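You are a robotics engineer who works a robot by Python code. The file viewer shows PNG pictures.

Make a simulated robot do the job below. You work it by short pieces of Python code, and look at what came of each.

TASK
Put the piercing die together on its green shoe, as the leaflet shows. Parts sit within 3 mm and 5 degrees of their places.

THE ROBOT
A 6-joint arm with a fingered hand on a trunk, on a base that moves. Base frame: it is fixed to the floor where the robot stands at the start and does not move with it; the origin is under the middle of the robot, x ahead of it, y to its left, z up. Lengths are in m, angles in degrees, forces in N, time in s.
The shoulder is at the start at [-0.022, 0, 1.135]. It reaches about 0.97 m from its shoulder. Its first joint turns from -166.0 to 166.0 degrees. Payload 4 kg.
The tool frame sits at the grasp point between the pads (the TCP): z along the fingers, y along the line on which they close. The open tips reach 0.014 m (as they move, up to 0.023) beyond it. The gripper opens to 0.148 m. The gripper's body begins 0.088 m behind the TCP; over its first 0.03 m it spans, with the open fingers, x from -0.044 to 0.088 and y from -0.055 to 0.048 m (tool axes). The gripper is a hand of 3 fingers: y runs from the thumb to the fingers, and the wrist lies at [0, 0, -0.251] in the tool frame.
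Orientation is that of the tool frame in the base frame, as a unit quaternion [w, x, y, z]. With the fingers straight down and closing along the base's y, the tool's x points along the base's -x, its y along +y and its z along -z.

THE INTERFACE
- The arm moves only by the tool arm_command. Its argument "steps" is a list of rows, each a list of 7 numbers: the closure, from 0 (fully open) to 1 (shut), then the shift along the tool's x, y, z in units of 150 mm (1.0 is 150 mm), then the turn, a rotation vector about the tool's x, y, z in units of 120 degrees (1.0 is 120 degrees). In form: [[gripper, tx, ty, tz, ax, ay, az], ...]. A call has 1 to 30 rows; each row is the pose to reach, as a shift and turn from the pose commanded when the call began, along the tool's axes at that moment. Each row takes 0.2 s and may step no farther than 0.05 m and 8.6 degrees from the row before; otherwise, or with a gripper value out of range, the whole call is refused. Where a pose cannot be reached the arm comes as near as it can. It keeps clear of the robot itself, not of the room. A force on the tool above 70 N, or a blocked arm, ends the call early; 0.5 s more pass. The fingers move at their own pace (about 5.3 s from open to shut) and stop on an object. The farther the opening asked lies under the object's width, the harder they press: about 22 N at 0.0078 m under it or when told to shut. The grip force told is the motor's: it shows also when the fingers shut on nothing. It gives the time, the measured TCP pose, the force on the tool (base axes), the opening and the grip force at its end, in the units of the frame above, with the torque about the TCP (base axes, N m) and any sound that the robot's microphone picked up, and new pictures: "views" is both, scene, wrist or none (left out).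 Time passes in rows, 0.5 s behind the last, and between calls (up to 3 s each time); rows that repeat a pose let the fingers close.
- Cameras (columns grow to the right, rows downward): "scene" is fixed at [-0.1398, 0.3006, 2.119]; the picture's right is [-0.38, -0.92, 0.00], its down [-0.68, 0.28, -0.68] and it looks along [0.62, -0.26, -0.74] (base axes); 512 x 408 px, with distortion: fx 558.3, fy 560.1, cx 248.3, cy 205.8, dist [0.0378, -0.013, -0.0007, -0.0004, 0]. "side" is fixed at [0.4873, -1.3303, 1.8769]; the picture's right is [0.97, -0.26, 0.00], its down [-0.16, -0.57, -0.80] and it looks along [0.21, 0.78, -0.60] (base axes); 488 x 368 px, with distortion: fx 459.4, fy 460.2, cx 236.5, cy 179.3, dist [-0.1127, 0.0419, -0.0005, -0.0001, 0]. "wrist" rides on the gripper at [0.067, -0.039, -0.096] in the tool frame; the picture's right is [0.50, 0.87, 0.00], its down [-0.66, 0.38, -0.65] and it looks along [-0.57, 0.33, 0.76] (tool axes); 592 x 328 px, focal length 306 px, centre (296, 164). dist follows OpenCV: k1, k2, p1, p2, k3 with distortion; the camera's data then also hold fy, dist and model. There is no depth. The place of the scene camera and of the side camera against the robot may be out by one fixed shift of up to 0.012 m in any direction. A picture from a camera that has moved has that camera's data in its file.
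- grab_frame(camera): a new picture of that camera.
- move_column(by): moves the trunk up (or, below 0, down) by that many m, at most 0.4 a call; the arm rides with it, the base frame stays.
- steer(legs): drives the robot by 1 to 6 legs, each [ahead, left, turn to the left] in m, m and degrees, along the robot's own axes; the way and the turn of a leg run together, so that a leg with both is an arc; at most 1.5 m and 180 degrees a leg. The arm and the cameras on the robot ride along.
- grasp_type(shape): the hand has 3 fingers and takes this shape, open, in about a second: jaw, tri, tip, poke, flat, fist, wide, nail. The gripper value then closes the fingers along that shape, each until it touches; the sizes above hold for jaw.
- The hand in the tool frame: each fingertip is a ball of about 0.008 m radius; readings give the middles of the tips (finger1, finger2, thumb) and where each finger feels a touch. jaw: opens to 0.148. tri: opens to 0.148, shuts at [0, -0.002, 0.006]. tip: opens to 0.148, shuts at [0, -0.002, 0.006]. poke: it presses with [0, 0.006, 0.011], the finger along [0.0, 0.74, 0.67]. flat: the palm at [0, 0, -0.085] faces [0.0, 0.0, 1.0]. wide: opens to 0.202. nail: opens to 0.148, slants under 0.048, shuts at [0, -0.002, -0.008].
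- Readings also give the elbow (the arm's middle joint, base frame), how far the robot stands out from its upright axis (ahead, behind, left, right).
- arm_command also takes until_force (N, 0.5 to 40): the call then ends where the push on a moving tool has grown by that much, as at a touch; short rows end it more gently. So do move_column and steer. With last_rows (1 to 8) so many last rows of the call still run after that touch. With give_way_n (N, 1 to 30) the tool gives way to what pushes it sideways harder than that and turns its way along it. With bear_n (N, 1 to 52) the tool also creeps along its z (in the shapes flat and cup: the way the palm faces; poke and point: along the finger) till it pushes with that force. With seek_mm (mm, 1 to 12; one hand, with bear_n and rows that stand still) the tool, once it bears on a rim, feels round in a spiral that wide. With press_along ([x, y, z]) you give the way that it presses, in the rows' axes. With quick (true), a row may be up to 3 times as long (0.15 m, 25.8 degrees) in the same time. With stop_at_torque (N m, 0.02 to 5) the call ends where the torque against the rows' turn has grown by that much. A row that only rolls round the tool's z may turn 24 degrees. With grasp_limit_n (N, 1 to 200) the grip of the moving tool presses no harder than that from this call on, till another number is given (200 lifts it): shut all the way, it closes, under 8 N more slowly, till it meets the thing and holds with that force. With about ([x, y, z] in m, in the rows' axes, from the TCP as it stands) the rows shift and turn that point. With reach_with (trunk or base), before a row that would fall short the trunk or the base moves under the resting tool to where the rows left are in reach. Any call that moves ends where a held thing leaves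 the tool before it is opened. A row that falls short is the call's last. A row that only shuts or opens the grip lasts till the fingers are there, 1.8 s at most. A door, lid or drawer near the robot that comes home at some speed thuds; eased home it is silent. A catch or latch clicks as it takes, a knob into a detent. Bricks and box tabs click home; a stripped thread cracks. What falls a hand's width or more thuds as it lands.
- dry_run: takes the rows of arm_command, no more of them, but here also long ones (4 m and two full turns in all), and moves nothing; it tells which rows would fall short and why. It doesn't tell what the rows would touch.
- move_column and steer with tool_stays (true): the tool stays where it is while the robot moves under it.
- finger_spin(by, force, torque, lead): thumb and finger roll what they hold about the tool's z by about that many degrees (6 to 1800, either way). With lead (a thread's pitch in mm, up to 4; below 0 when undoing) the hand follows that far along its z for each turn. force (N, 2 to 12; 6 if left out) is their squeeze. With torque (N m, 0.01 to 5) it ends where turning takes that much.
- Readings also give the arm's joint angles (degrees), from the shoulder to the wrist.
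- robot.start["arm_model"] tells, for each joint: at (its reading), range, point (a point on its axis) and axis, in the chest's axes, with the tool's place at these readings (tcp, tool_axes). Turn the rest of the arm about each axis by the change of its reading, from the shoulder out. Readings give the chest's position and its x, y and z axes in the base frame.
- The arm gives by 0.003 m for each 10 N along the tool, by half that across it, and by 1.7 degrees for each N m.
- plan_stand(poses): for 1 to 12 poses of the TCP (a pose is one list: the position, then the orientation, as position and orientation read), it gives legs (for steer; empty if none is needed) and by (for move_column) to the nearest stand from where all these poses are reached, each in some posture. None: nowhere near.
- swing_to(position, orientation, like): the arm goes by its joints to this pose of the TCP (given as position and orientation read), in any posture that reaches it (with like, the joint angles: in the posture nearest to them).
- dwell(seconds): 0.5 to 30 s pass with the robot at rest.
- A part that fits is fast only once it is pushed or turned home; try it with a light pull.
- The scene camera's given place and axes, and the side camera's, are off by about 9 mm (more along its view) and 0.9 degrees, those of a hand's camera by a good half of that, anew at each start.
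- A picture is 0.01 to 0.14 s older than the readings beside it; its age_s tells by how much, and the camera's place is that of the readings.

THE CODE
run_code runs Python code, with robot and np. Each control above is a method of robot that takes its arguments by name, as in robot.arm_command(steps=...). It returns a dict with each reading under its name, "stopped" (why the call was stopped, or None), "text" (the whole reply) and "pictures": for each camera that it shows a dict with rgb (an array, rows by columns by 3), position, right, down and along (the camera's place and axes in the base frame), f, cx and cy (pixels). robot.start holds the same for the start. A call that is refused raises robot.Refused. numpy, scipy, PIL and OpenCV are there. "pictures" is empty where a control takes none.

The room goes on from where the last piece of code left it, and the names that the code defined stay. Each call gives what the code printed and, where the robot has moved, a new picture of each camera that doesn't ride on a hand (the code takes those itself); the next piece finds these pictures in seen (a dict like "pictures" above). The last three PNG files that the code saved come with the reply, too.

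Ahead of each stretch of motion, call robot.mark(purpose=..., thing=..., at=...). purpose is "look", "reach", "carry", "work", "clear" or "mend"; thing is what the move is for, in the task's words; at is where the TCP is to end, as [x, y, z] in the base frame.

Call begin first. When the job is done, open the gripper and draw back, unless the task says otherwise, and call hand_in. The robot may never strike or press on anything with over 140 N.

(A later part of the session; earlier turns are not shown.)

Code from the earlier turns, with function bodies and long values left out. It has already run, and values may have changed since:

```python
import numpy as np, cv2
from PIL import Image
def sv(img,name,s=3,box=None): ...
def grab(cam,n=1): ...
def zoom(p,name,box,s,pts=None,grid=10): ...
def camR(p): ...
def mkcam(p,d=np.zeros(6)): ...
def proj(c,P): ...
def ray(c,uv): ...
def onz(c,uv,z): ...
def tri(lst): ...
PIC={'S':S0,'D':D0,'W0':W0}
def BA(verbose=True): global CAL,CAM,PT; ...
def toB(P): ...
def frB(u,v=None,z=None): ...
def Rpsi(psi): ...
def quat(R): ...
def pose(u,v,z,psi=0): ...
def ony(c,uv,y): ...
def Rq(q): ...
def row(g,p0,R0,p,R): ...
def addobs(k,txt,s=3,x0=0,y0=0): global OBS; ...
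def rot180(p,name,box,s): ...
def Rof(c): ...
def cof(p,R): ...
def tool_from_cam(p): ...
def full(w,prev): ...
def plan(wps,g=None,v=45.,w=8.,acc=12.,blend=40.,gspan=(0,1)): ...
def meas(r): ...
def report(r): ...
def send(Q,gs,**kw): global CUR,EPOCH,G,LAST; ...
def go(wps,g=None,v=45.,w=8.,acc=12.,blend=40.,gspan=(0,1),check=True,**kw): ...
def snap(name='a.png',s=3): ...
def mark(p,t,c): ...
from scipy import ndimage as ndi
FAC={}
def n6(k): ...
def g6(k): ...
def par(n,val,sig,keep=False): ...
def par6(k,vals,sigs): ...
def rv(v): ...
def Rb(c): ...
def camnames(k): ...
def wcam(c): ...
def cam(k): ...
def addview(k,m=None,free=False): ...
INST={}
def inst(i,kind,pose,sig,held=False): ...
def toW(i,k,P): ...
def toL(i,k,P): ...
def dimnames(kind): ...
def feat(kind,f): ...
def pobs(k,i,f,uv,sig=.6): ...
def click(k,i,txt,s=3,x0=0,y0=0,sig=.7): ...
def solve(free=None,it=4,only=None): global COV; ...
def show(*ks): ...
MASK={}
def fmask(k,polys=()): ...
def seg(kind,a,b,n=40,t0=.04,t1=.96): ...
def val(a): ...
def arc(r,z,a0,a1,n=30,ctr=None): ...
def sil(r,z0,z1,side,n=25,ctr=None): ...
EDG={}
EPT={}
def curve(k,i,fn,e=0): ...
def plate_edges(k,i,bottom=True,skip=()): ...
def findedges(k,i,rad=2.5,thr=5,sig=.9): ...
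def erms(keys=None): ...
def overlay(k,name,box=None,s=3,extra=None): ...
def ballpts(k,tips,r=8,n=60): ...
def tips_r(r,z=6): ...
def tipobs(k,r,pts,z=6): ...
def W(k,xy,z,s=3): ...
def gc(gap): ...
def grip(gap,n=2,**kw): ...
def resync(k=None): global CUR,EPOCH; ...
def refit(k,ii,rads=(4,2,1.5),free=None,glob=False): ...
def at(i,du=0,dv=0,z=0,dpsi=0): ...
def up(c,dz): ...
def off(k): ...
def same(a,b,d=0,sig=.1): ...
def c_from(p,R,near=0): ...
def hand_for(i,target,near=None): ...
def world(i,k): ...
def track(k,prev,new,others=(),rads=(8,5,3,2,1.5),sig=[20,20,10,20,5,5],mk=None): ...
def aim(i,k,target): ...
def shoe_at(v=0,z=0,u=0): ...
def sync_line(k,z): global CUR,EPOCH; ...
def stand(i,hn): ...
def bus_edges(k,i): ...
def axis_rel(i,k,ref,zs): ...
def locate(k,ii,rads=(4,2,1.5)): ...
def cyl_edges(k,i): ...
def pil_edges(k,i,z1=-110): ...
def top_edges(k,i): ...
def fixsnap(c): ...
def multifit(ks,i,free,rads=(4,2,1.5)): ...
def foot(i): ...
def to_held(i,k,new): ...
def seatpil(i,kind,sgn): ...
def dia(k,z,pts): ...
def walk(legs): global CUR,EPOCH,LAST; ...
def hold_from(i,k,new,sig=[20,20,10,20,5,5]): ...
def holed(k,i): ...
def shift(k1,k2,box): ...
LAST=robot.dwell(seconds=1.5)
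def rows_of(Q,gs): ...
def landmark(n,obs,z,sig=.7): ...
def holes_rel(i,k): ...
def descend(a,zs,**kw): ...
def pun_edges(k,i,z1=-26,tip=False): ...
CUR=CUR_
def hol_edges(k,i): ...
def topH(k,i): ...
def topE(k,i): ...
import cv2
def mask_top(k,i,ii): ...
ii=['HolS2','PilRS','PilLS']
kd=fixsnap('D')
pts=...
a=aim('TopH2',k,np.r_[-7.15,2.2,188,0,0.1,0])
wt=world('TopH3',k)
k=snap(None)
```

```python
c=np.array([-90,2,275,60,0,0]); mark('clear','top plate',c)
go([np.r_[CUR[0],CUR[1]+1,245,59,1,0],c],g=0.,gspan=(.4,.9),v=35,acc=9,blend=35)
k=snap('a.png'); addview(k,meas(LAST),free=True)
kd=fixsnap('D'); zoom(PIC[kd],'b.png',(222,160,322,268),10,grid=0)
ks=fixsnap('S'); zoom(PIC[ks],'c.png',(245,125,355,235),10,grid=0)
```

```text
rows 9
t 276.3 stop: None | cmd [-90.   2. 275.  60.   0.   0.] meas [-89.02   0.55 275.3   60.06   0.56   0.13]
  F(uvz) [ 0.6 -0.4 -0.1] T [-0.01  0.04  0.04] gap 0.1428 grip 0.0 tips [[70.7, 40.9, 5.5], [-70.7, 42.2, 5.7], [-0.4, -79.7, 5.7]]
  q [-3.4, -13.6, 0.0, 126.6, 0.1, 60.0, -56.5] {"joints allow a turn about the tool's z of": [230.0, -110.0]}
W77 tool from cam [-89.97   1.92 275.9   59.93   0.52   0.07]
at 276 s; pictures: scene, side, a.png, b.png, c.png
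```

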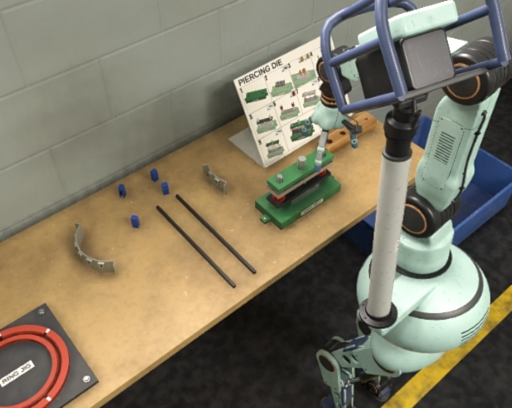

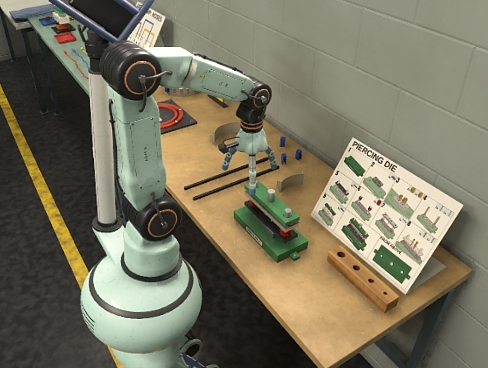

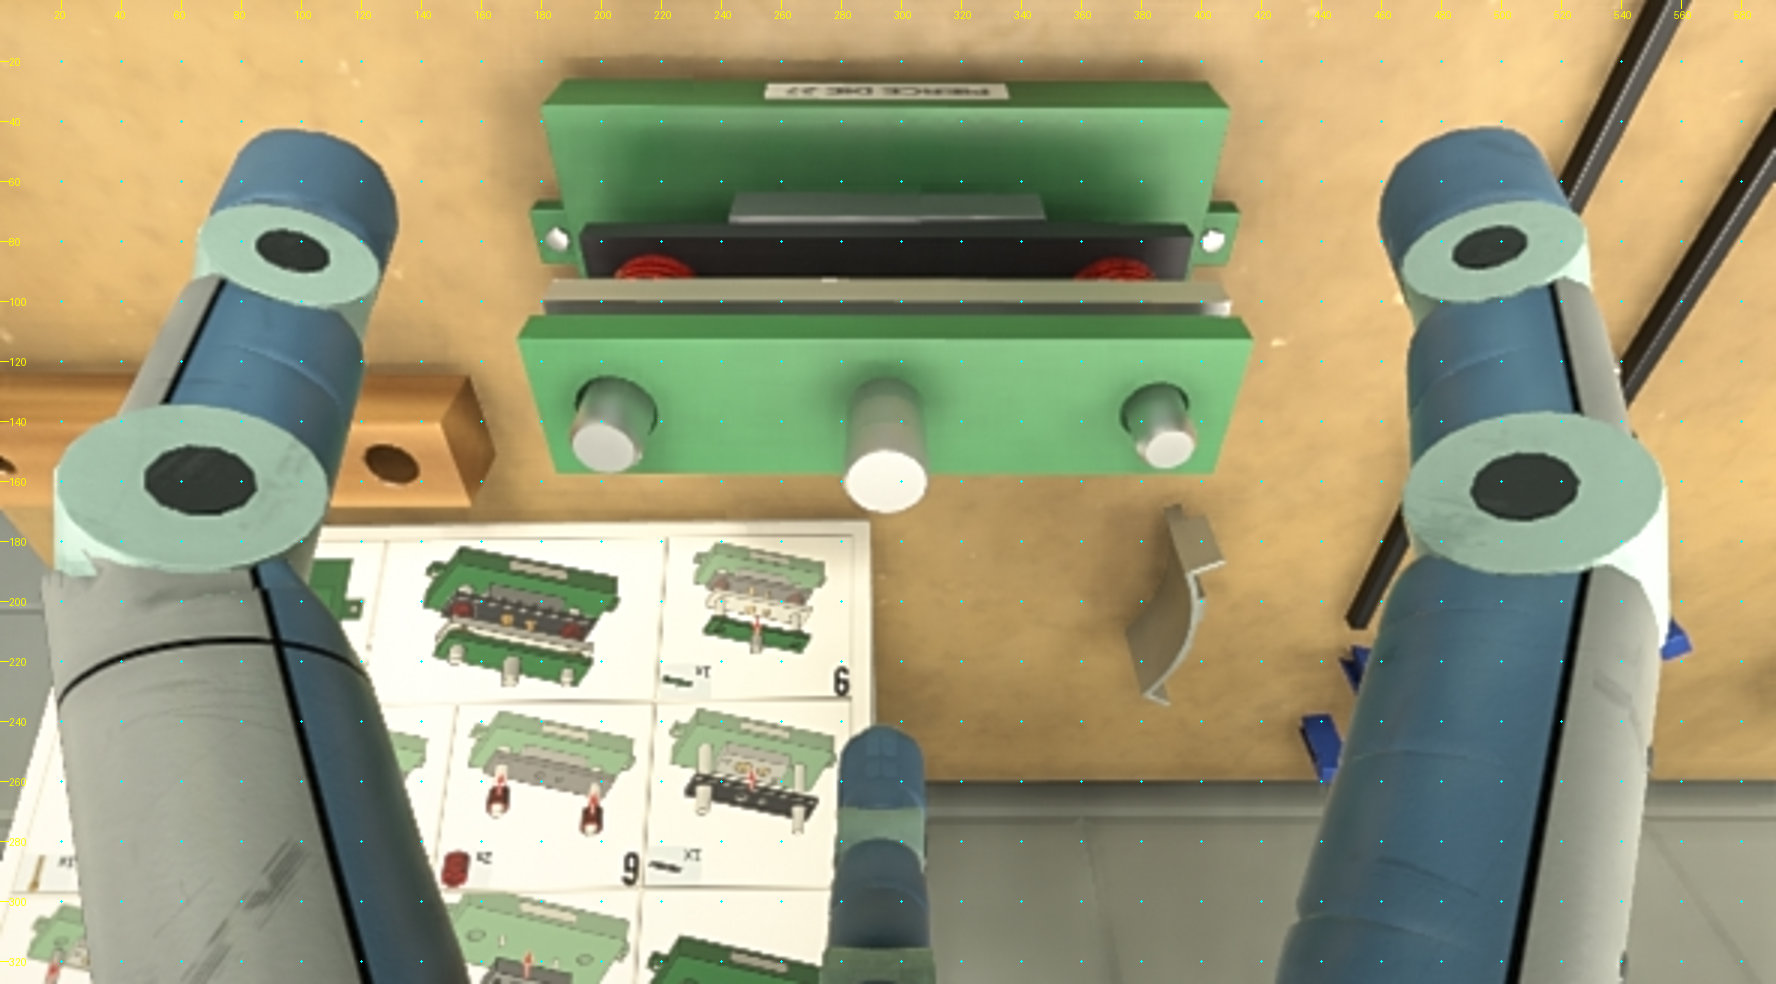

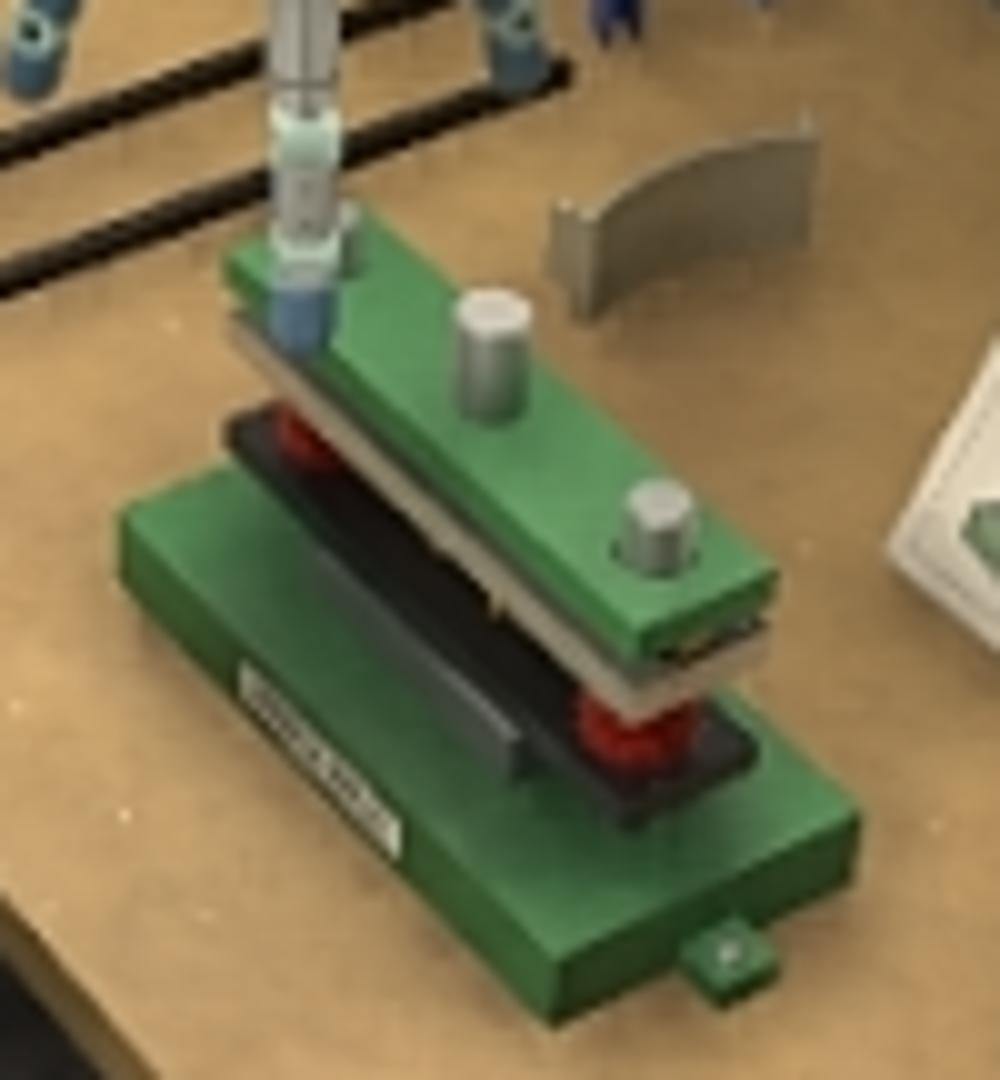

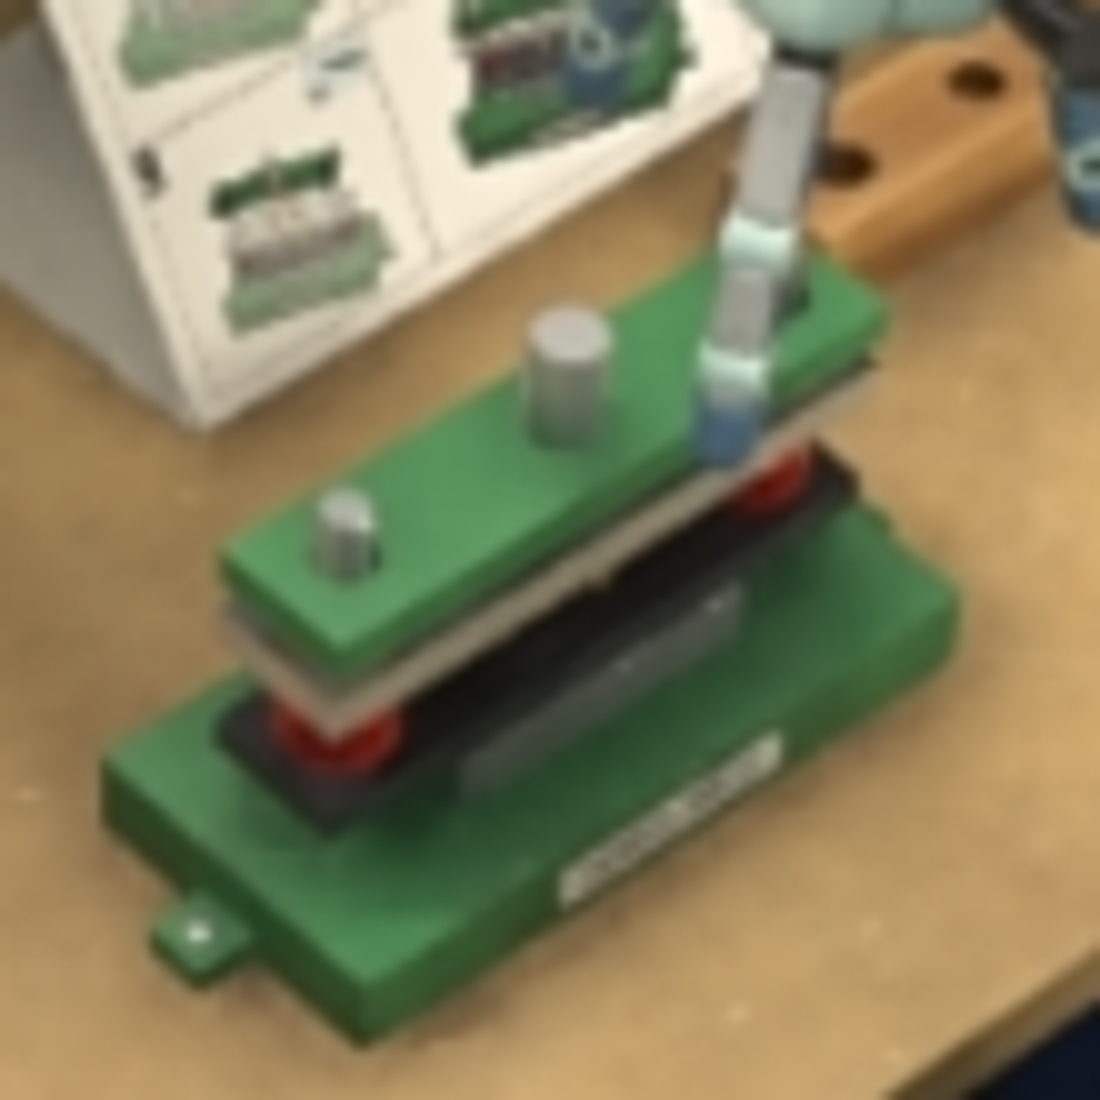

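```python
k='W77'
EDG[(k,'Shoe')]=plate_edges(k,'Shoe',skip=('F',)); m=np.zeros((328,592),bool); m[64:]=True; MASK[(k,'Shoe')]=m
refit(k,['Shoe'],rads=(3,2,1.5))
inst('TopF','top',g6('TopS'),[3,3,3,1,1,1]); EDG[(k,'TopF')]=topE(k,'TopF')
inst('HolF','hol',g6('HolS2'),[2,2,1,1,.5,.5]); EDG[(k,'HolF')]=plate_edges(k,'HolF'); mask_top(k,'TopF',['HolF'])
for n,o in(('PilLF','PilLS'),('PilRF','PilRS')):
    inst(n,INST[o][0],g6(o),[3,3,.5,.01,.5,.5]); EDG[(k,n)]=pil_edges(k,n,-16)
ii=['TopF','HolF','PilLF','PilRF']
refit(k,ii+['Shoe'],rads=(2,1.5,1.2),free=sum([n6(i) for i in ii],[]))
for i in ['DieS','StrS','SprLS','PunLS','PunRS']+ii: print(i,(g6(i)-g6('Shoe')).round(1))
overlay(k,'a.png',(160,10,440,185),6)
Image.fromarray(PIC[k]['rgb'][170:240,125:295][::-1,::-1]).resize((1530,630),Image.BICUBIC).save('b.png')
s0=robot.start['pictures']
Image.fromarray(np.hstack([s0['side']['rgb'],PIC[kd]['rgb']]) if 'side' in s0 else np.hstack([PIC['D']['rgb'],PIC[kd]['rgb']])).resize((1952,736),Image.BICUBIC).save('c.png')
```

```text
W77 Shoe 110 med 0.16 | 
W77 TopF 207 med 0.07 | W77 HolF 100 med 0.19 | W77 PilLF 83 med 0.46 | W77 PilRF 85 med 0.17 | W77 Shoe 110 med 0.16 | 
DieS [-0.2  0.2 22.1 -0.1 -0.   0. ]
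StrS [ 0.1 -0.4 34.1  0.   0.   0. ]
SprLS [-0.5 84.2 66.  -0.   0.   0. ]
PunLS [ 0.7 19.1 89.4  0.   0.3  0.1]
PunRS [  0.8 -16.5  89.4   0.    0.2   0.3]
TopF [  0.   -0.5 103.9   0.1   0.1   0.1]
HolF [ 0.7 -1.  79.6 -0.1  0.   0.5]
PilLF [  1.   84.7 123.3  -0.    0.4   0.3]
PilRF [  0.7 -85.5 123.1  -0.    0.2   0.4]
at 276 s; pictures: a.png, b.png, c.png
```

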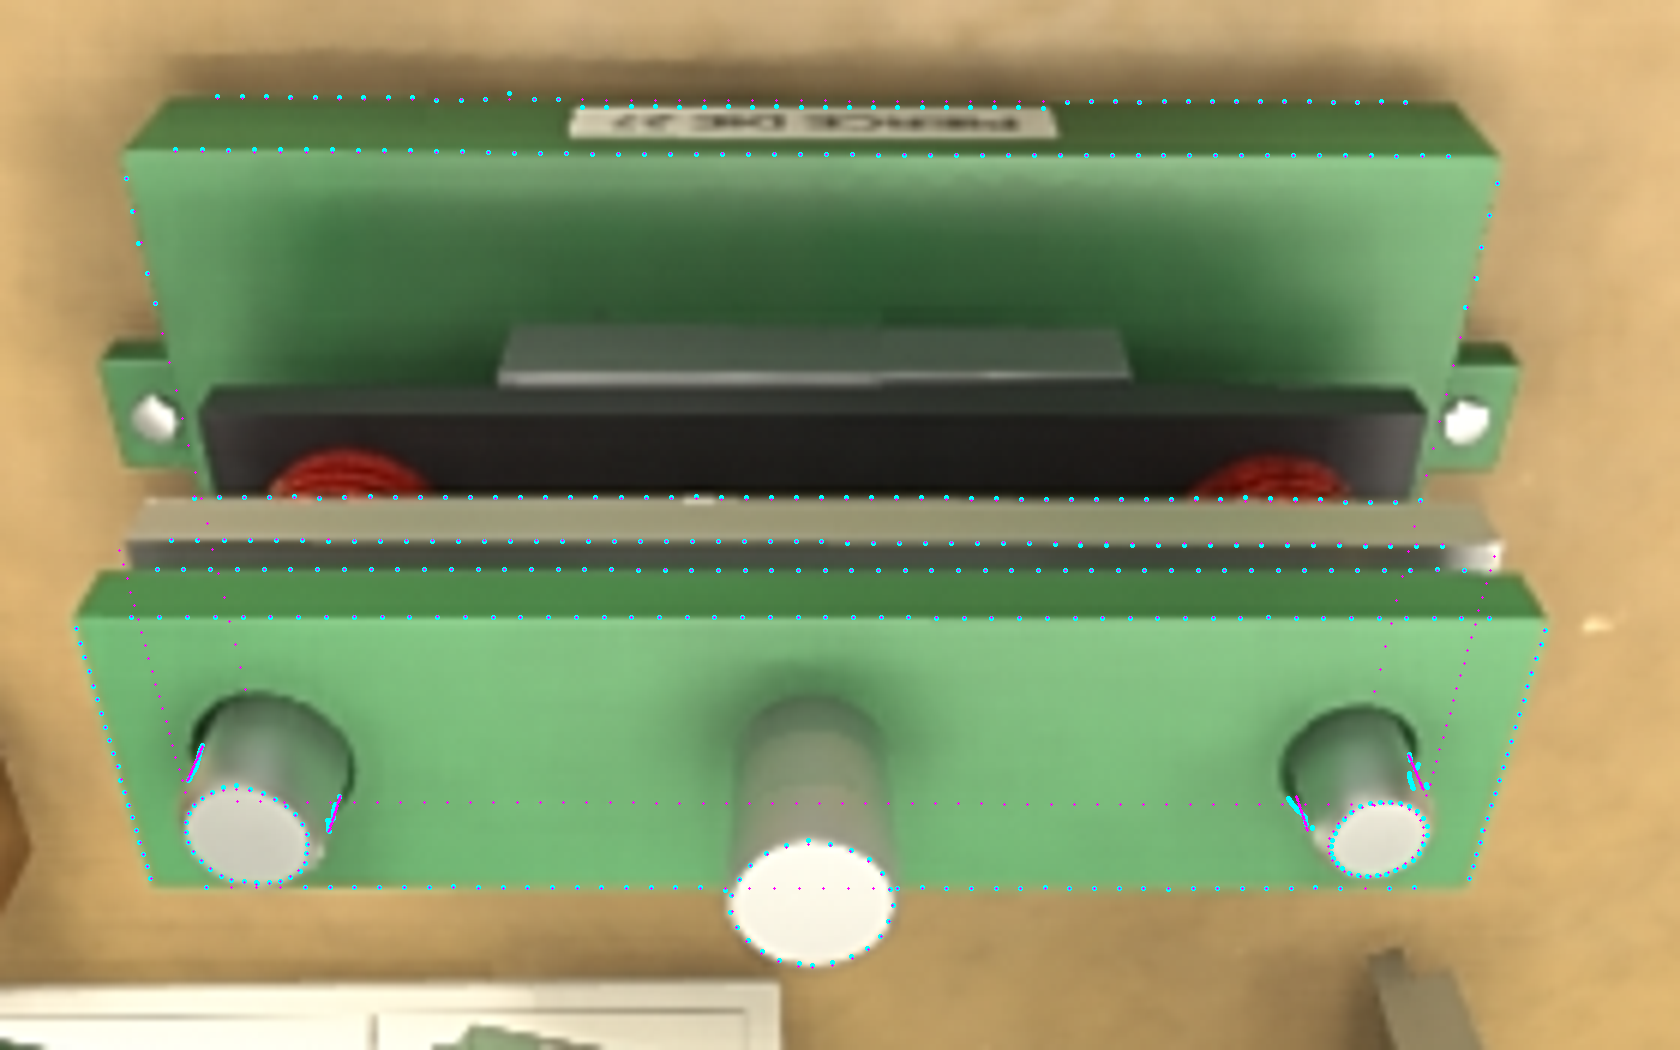

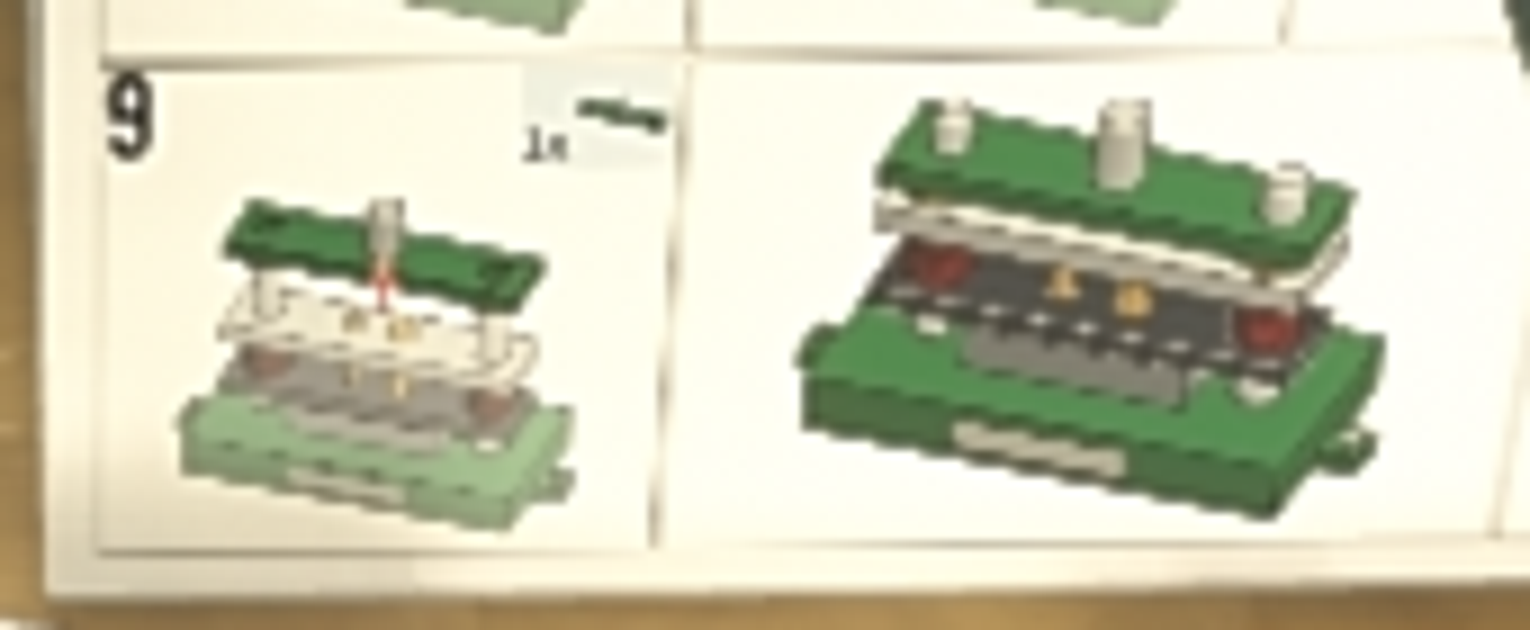

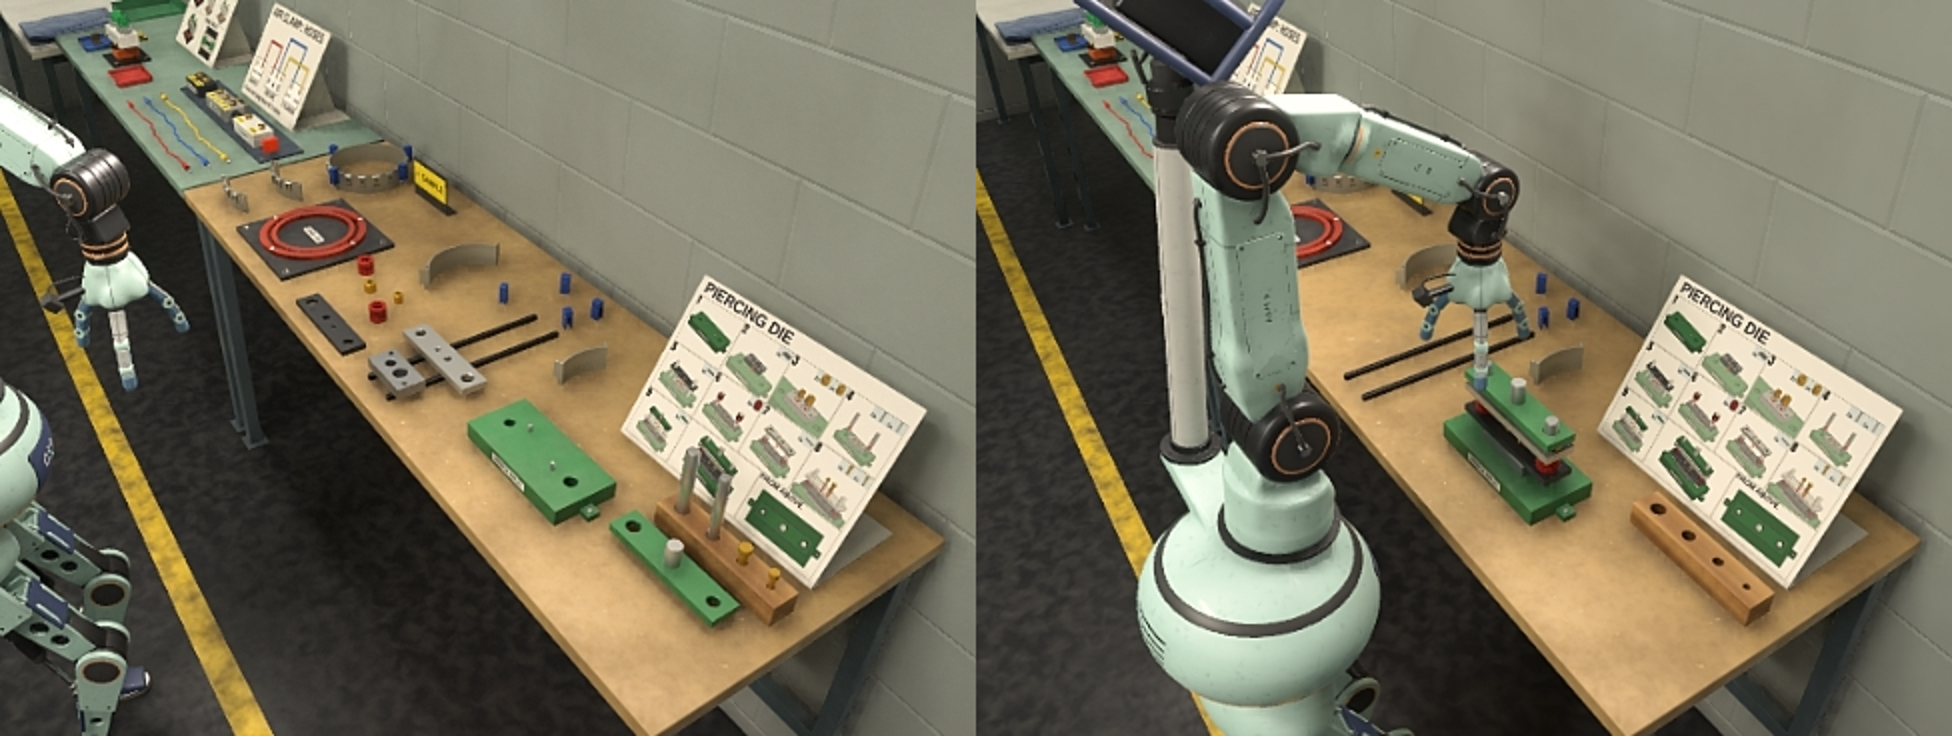

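Request:
hand_in()

```text
Handed in.
```

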